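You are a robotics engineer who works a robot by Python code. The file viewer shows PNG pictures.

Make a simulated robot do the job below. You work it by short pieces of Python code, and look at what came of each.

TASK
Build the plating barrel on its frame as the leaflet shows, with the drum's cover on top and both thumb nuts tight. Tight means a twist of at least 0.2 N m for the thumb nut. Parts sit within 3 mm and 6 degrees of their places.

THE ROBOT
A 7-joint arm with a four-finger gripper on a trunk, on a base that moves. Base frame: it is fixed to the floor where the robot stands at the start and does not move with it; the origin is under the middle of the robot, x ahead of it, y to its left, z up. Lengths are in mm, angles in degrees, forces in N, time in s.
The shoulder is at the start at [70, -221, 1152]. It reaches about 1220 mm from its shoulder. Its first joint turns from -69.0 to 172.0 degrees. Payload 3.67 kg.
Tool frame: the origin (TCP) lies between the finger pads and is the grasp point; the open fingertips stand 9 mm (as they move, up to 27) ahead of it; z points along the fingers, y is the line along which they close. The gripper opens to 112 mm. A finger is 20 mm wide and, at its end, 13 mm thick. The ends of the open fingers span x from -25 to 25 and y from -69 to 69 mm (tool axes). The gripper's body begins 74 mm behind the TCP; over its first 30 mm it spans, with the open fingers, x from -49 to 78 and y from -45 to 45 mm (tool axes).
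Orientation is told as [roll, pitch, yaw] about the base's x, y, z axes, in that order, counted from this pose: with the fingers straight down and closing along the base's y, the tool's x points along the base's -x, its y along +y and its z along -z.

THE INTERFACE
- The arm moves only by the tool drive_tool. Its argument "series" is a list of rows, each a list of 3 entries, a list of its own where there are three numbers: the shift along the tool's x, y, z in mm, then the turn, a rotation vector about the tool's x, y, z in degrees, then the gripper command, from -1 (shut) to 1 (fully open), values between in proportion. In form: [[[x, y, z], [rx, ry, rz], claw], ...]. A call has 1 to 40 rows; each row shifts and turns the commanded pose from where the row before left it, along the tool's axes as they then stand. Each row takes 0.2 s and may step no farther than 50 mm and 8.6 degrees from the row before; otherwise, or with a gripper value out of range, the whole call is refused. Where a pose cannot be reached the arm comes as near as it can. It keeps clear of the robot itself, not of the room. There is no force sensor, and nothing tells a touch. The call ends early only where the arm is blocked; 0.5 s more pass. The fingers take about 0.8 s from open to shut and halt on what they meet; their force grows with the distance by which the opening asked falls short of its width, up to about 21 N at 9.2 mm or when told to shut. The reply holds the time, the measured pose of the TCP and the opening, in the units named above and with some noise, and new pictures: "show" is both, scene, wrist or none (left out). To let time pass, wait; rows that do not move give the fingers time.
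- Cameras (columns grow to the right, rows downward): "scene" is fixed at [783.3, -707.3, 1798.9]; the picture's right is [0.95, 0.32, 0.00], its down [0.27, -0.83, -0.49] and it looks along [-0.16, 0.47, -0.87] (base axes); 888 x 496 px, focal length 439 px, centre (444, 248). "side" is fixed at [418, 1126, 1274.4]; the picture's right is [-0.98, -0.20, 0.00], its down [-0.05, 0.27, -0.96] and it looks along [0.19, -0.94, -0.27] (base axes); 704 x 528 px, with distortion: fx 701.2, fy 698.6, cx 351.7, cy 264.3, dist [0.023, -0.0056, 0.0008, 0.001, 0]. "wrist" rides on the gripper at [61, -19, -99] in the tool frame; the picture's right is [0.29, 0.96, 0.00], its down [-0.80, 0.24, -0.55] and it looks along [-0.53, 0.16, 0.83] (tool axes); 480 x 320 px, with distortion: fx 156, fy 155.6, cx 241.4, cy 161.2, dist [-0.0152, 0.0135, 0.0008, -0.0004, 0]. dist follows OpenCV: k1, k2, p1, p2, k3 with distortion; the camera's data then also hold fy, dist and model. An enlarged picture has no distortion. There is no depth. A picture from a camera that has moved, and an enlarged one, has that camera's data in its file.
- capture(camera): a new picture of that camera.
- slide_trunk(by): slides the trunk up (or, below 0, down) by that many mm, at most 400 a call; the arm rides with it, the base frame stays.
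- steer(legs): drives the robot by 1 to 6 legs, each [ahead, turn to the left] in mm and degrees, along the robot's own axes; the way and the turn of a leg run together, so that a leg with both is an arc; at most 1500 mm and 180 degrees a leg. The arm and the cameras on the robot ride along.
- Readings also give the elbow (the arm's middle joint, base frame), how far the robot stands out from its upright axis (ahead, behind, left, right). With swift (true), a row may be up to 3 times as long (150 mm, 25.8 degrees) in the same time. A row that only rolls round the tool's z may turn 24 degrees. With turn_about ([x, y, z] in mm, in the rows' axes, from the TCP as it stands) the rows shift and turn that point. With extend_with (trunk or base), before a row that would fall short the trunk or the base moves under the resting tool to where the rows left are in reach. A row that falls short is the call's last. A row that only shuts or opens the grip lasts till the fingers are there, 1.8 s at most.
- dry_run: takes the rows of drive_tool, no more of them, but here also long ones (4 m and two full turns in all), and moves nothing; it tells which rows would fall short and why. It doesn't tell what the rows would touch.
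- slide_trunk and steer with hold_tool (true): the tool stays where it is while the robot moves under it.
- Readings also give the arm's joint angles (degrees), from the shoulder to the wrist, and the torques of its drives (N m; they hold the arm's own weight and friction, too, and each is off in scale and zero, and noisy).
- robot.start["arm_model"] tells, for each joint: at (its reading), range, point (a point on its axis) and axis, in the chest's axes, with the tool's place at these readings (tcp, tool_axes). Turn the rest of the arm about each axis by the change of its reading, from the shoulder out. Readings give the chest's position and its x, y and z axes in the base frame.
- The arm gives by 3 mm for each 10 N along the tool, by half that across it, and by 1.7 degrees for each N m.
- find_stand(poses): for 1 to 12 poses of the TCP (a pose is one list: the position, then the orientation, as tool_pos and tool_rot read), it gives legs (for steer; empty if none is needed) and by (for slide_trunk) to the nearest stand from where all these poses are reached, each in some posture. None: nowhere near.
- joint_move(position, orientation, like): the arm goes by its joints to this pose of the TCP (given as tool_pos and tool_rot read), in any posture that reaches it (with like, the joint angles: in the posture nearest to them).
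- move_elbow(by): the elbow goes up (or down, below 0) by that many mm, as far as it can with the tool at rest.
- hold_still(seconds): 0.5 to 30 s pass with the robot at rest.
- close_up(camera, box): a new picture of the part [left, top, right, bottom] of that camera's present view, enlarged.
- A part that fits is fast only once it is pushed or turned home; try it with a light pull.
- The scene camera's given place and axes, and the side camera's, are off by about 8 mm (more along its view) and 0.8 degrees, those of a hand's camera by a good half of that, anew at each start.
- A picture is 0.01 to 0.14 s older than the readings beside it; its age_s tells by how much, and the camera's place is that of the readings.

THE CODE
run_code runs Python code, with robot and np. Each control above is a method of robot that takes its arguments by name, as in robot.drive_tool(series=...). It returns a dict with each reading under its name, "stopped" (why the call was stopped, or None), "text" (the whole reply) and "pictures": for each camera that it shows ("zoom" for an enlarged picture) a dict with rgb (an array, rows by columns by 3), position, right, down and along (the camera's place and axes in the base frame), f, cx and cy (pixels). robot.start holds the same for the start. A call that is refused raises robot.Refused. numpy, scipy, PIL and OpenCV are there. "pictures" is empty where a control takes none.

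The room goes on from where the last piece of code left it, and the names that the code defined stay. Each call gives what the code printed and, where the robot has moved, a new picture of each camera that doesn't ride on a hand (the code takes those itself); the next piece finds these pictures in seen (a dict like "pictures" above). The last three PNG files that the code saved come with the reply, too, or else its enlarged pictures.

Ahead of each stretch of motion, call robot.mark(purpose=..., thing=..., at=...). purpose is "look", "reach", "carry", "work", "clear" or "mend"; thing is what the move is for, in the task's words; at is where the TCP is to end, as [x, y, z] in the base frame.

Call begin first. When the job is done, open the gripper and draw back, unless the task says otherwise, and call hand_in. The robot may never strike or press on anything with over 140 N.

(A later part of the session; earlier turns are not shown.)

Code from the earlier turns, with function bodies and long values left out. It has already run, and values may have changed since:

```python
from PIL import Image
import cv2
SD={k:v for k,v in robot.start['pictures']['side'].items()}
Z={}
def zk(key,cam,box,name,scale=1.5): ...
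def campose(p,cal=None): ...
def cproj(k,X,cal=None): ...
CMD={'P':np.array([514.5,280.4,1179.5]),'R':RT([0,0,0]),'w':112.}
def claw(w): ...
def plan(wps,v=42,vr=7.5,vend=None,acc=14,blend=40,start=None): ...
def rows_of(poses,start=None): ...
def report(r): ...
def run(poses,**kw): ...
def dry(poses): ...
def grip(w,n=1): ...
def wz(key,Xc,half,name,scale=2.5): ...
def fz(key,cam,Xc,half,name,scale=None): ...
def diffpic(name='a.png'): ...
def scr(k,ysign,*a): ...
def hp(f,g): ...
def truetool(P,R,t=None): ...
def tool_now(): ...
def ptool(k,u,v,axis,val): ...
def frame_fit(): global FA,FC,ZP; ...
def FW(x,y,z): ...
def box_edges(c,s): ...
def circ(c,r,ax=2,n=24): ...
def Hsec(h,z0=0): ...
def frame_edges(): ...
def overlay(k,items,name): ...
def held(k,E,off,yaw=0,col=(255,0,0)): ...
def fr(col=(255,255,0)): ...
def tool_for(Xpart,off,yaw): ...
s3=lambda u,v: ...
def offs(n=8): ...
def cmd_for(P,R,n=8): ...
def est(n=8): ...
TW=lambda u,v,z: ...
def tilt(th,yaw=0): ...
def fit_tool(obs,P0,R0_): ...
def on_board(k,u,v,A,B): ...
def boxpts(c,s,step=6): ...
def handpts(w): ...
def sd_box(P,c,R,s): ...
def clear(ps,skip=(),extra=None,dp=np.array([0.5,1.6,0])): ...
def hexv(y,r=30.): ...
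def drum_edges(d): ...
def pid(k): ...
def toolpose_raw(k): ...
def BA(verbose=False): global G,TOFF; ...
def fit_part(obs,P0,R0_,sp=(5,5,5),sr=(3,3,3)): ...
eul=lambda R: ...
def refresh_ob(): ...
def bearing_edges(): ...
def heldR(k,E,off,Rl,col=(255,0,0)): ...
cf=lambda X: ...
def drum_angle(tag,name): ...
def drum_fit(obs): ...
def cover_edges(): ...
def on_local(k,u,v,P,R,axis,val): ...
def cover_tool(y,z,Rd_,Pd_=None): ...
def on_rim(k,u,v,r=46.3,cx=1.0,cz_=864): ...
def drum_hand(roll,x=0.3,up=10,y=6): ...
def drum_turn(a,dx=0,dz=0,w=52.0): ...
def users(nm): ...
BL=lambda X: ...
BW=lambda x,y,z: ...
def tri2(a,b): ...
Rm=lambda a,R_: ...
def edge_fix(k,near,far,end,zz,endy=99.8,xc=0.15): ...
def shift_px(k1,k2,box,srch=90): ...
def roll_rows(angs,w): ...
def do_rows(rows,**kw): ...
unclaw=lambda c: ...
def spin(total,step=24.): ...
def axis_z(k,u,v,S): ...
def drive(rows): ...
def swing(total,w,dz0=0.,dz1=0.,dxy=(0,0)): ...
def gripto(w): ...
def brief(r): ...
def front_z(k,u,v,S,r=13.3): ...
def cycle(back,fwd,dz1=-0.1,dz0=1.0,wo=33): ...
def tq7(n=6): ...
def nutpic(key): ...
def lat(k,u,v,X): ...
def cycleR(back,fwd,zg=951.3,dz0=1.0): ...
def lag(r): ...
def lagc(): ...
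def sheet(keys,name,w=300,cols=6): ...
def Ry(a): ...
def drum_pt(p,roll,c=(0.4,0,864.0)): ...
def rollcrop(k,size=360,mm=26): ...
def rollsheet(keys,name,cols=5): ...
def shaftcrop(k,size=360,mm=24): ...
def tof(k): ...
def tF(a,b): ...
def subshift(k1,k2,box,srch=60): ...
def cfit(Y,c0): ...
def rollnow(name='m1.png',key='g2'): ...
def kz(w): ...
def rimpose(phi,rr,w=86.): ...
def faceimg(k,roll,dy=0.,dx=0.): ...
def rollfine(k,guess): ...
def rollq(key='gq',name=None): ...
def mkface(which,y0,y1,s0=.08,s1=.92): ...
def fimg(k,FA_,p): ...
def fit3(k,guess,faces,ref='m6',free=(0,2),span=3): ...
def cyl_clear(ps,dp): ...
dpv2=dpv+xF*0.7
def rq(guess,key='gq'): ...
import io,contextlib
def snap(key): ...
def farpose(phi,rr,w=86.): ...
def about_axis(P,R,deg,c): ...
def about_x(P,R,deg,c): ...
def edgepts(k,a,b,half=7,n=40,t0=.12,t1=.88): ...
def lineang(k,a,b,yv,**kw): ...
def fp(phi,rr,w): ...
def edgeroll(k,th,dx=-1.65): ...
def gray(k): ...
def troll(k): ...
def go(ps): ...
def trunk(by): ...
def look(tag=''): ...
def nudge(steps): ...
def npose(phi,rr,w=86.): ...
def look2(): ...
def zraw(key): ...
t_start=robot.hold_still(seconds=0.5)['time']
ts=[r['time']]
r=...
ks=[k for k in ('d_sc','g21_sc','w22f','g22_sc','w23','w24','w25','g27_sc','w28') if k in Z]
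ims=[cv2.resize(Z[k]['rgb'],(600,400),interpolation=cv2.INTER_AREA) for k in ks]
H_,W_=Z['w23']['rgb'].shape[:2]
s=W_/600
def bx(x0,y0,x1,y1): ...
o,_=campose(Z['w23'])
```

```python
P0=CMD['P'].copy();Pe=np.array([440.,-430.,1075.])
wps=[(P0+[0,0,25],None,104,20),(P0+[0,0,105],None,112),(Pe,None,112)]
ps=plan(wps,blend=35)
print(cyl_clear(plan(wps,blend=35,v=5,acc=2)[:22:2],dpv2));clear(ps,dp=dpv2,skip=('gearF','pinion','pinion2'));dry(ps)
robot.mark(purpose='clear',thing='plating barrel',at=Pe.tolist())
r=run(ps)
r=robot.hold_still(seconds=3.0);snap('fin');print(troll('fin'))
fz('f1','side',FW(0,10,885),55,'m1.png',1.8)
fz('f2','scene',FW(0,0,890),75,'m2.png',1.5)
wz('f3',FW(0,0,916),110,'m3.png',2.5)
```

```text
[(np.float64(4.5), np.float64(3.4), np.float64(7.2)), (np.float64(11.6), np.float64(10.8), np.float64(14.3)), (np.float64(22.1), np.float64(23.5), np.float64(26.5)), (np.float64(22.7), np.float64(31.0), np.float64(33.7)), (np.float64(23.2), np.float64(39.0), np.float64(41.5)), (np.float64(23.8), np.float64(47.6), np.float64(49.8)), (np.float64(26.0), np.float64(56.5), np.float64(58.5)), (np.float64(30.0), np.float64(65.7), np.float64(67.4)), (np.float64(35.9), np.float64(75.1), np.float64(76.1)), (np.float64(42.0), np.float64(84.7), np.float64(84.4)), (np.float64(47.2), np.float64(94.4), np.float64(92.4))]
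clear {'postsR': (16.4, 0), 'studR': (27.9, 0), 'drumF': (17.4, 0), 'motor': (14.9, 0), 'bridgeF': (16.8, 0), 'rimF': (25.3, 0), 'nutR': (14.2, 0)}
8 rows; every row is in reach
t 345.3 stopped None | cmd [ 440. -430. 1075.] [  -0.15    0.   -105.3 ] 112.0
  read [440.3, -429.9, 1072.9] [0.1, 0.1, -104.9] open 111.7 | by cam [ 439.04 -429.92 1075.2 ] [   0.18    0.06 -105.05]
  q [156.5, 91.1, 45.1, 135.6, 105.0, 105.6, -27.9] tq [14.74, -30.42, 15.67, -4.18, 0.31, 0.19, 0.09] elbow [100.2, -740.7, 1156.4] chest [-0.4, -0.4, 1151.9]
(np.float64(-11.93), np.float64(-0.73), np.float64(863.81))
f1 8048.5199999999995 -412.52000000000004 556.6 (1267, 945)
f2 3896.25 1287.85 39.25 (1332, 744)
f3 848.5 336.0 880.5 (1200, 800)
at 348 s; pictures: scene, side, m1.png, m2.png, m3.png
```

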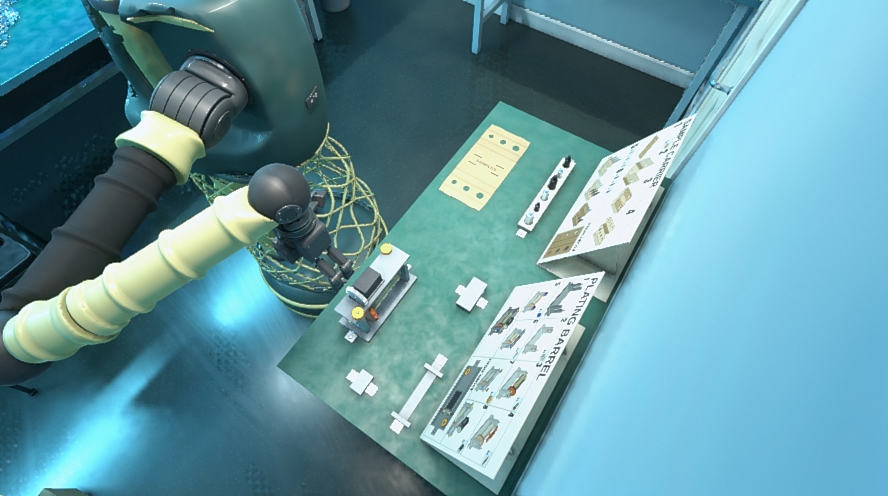

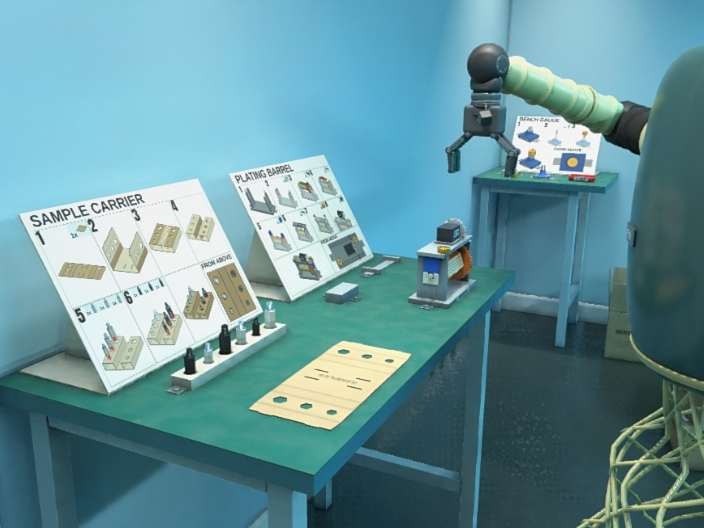

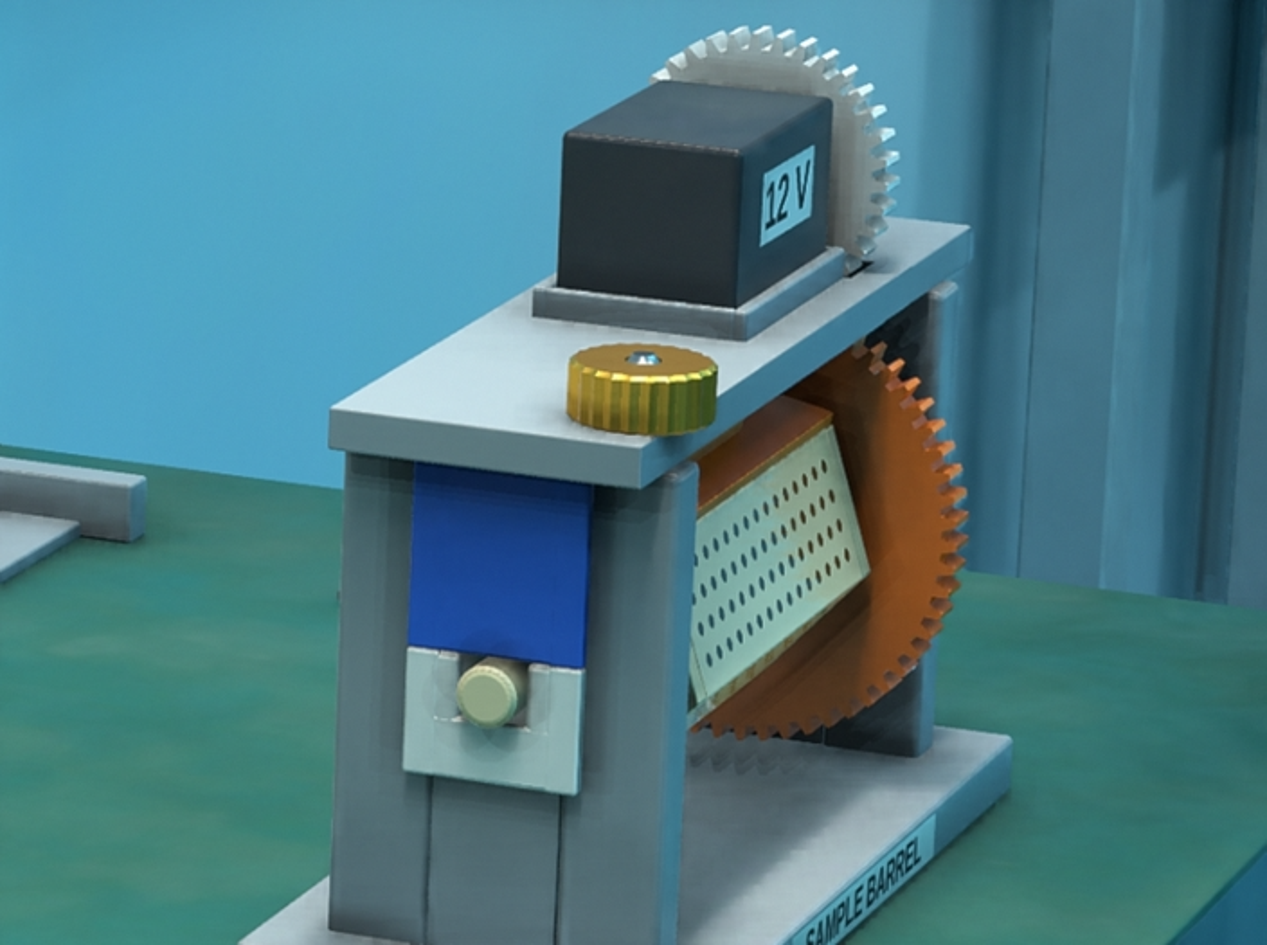

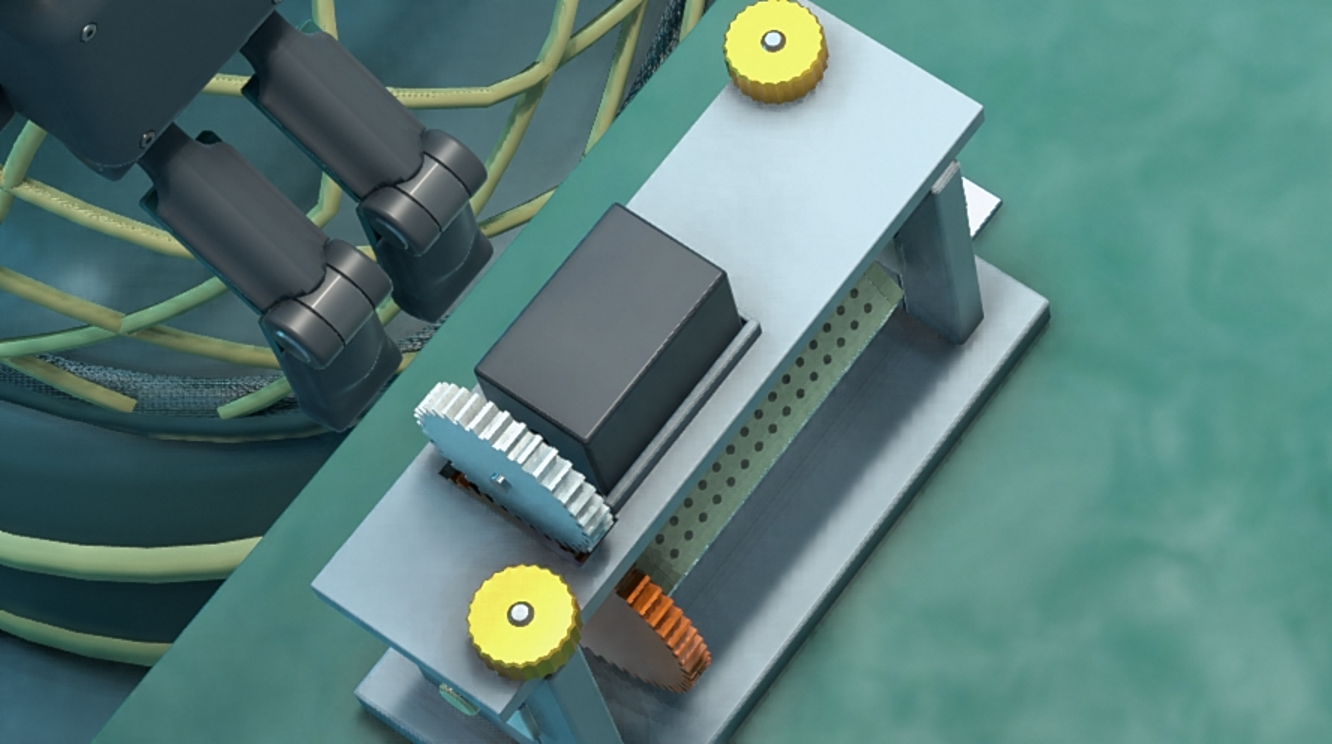

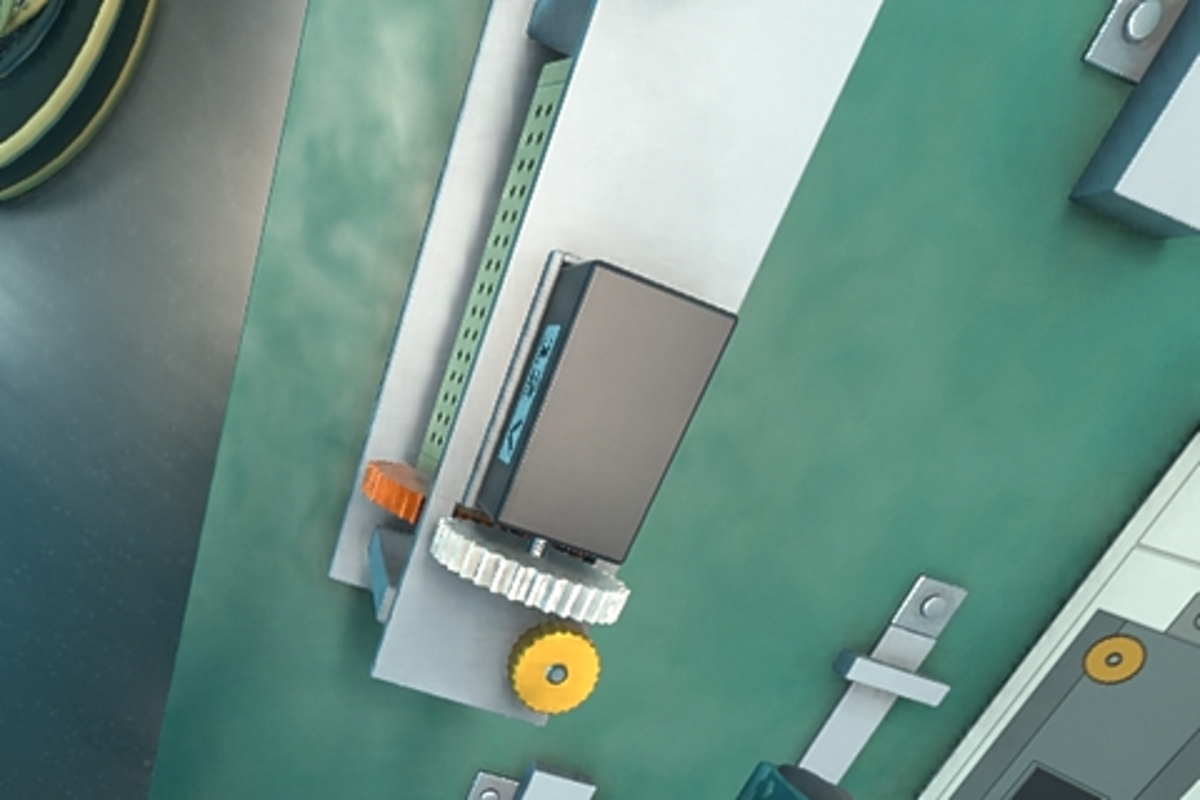

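```python
with contextlib.redirect_stdout(io.StringIO()):
    fz('f4','scene',FW(0,-53,912),14,'m1.png',1.5);fz('f5','side',FW(0,-30,890),45,'m2.png',1.8);fz('f6','side',FW(0,-15,925),36,'m3.png',1.8)
print('right nut teeth',subshift('m8','f4',(600,545,740,585),20),subshift('m8','f4',(505,640,545,735),20))
print('left nut flutes',subshift('m6','f5',(490,445,635,500),20),'bridge',subshift('m6','f5',(180,470,300,545),20))
print('motor',subshift('m22','f6',(730,330,830,480),20))
```

```text
right nut teeth (0.58, -2.08, 0.792) (-0.63, 0.25, 0.945)
left nut flutes (-0.01, -0.04, 0.999) bridge (20.0, 2.0, 0.933)
motor (0.14, 0.08, 0.797)
at 348 s; pictures: m1.png, m2.png, m3.png
```

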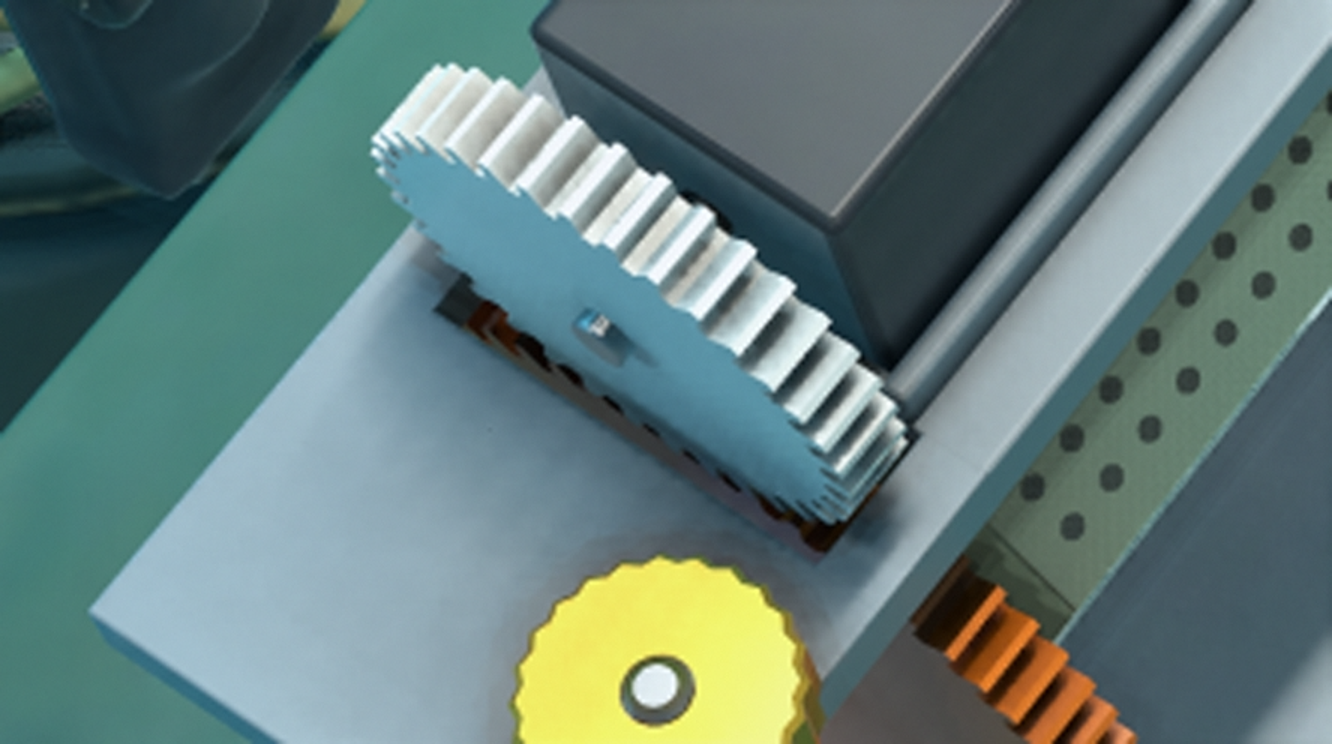

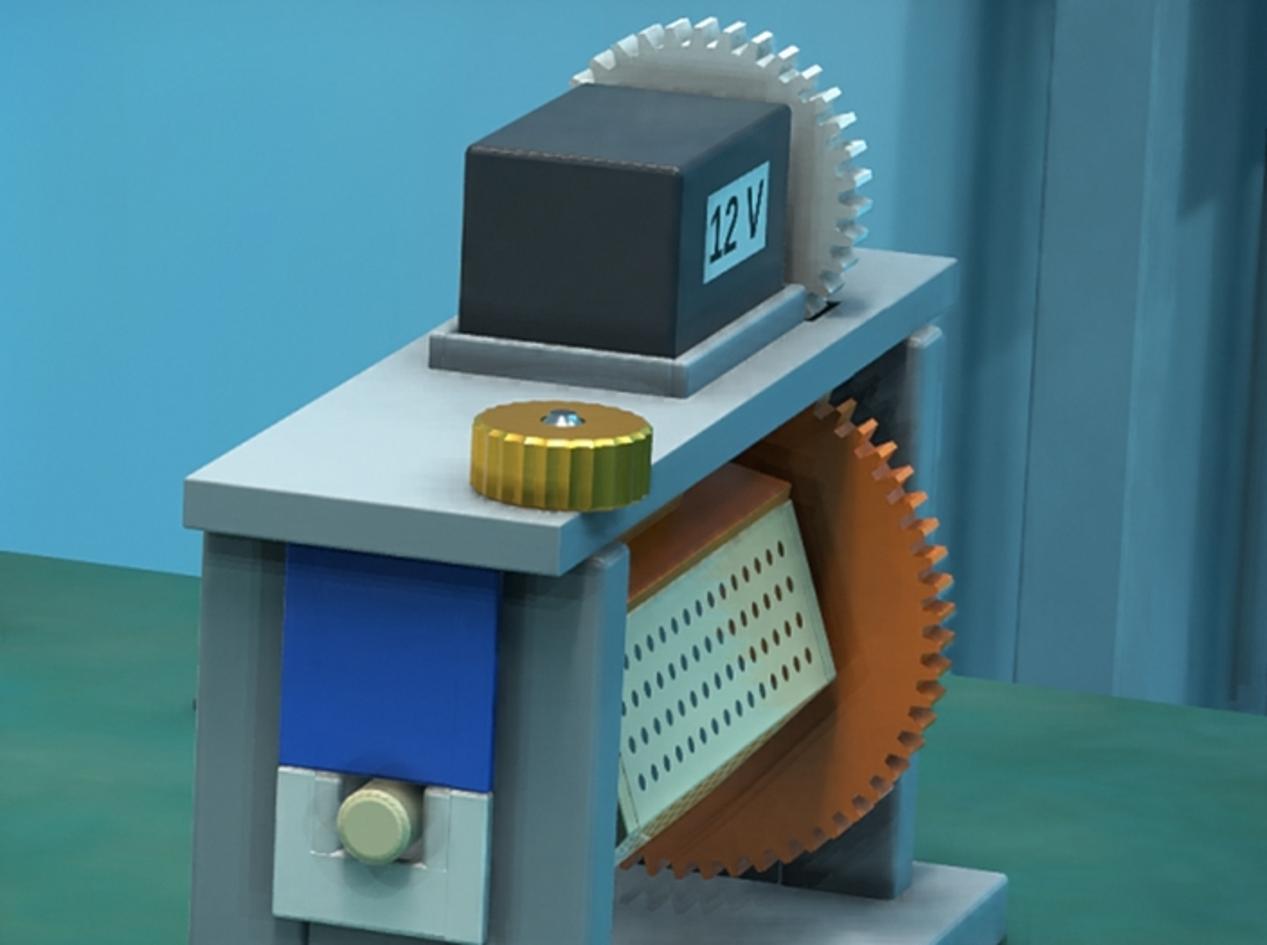

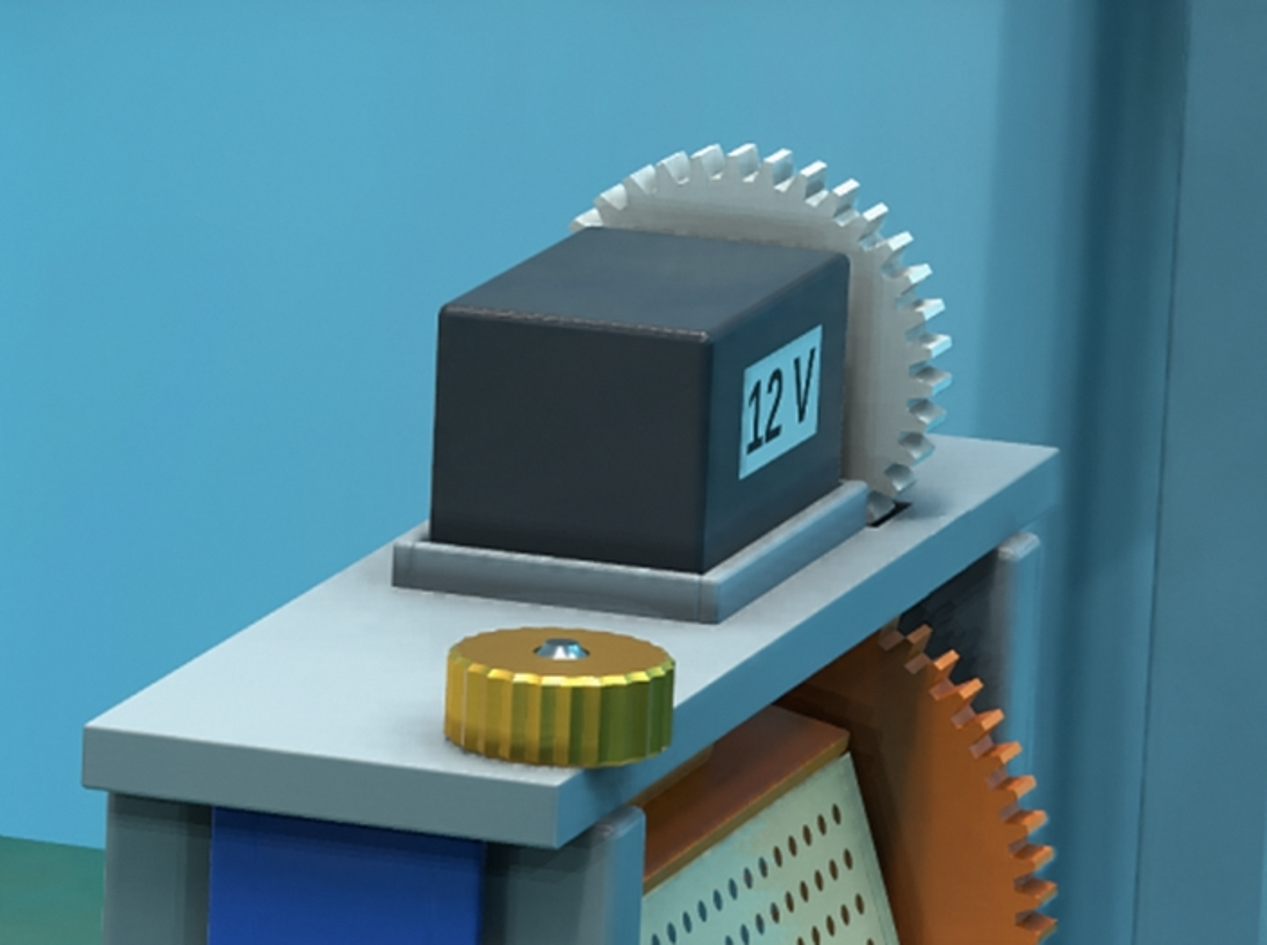

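Request:
hand_in()

```text
Handed in.
```

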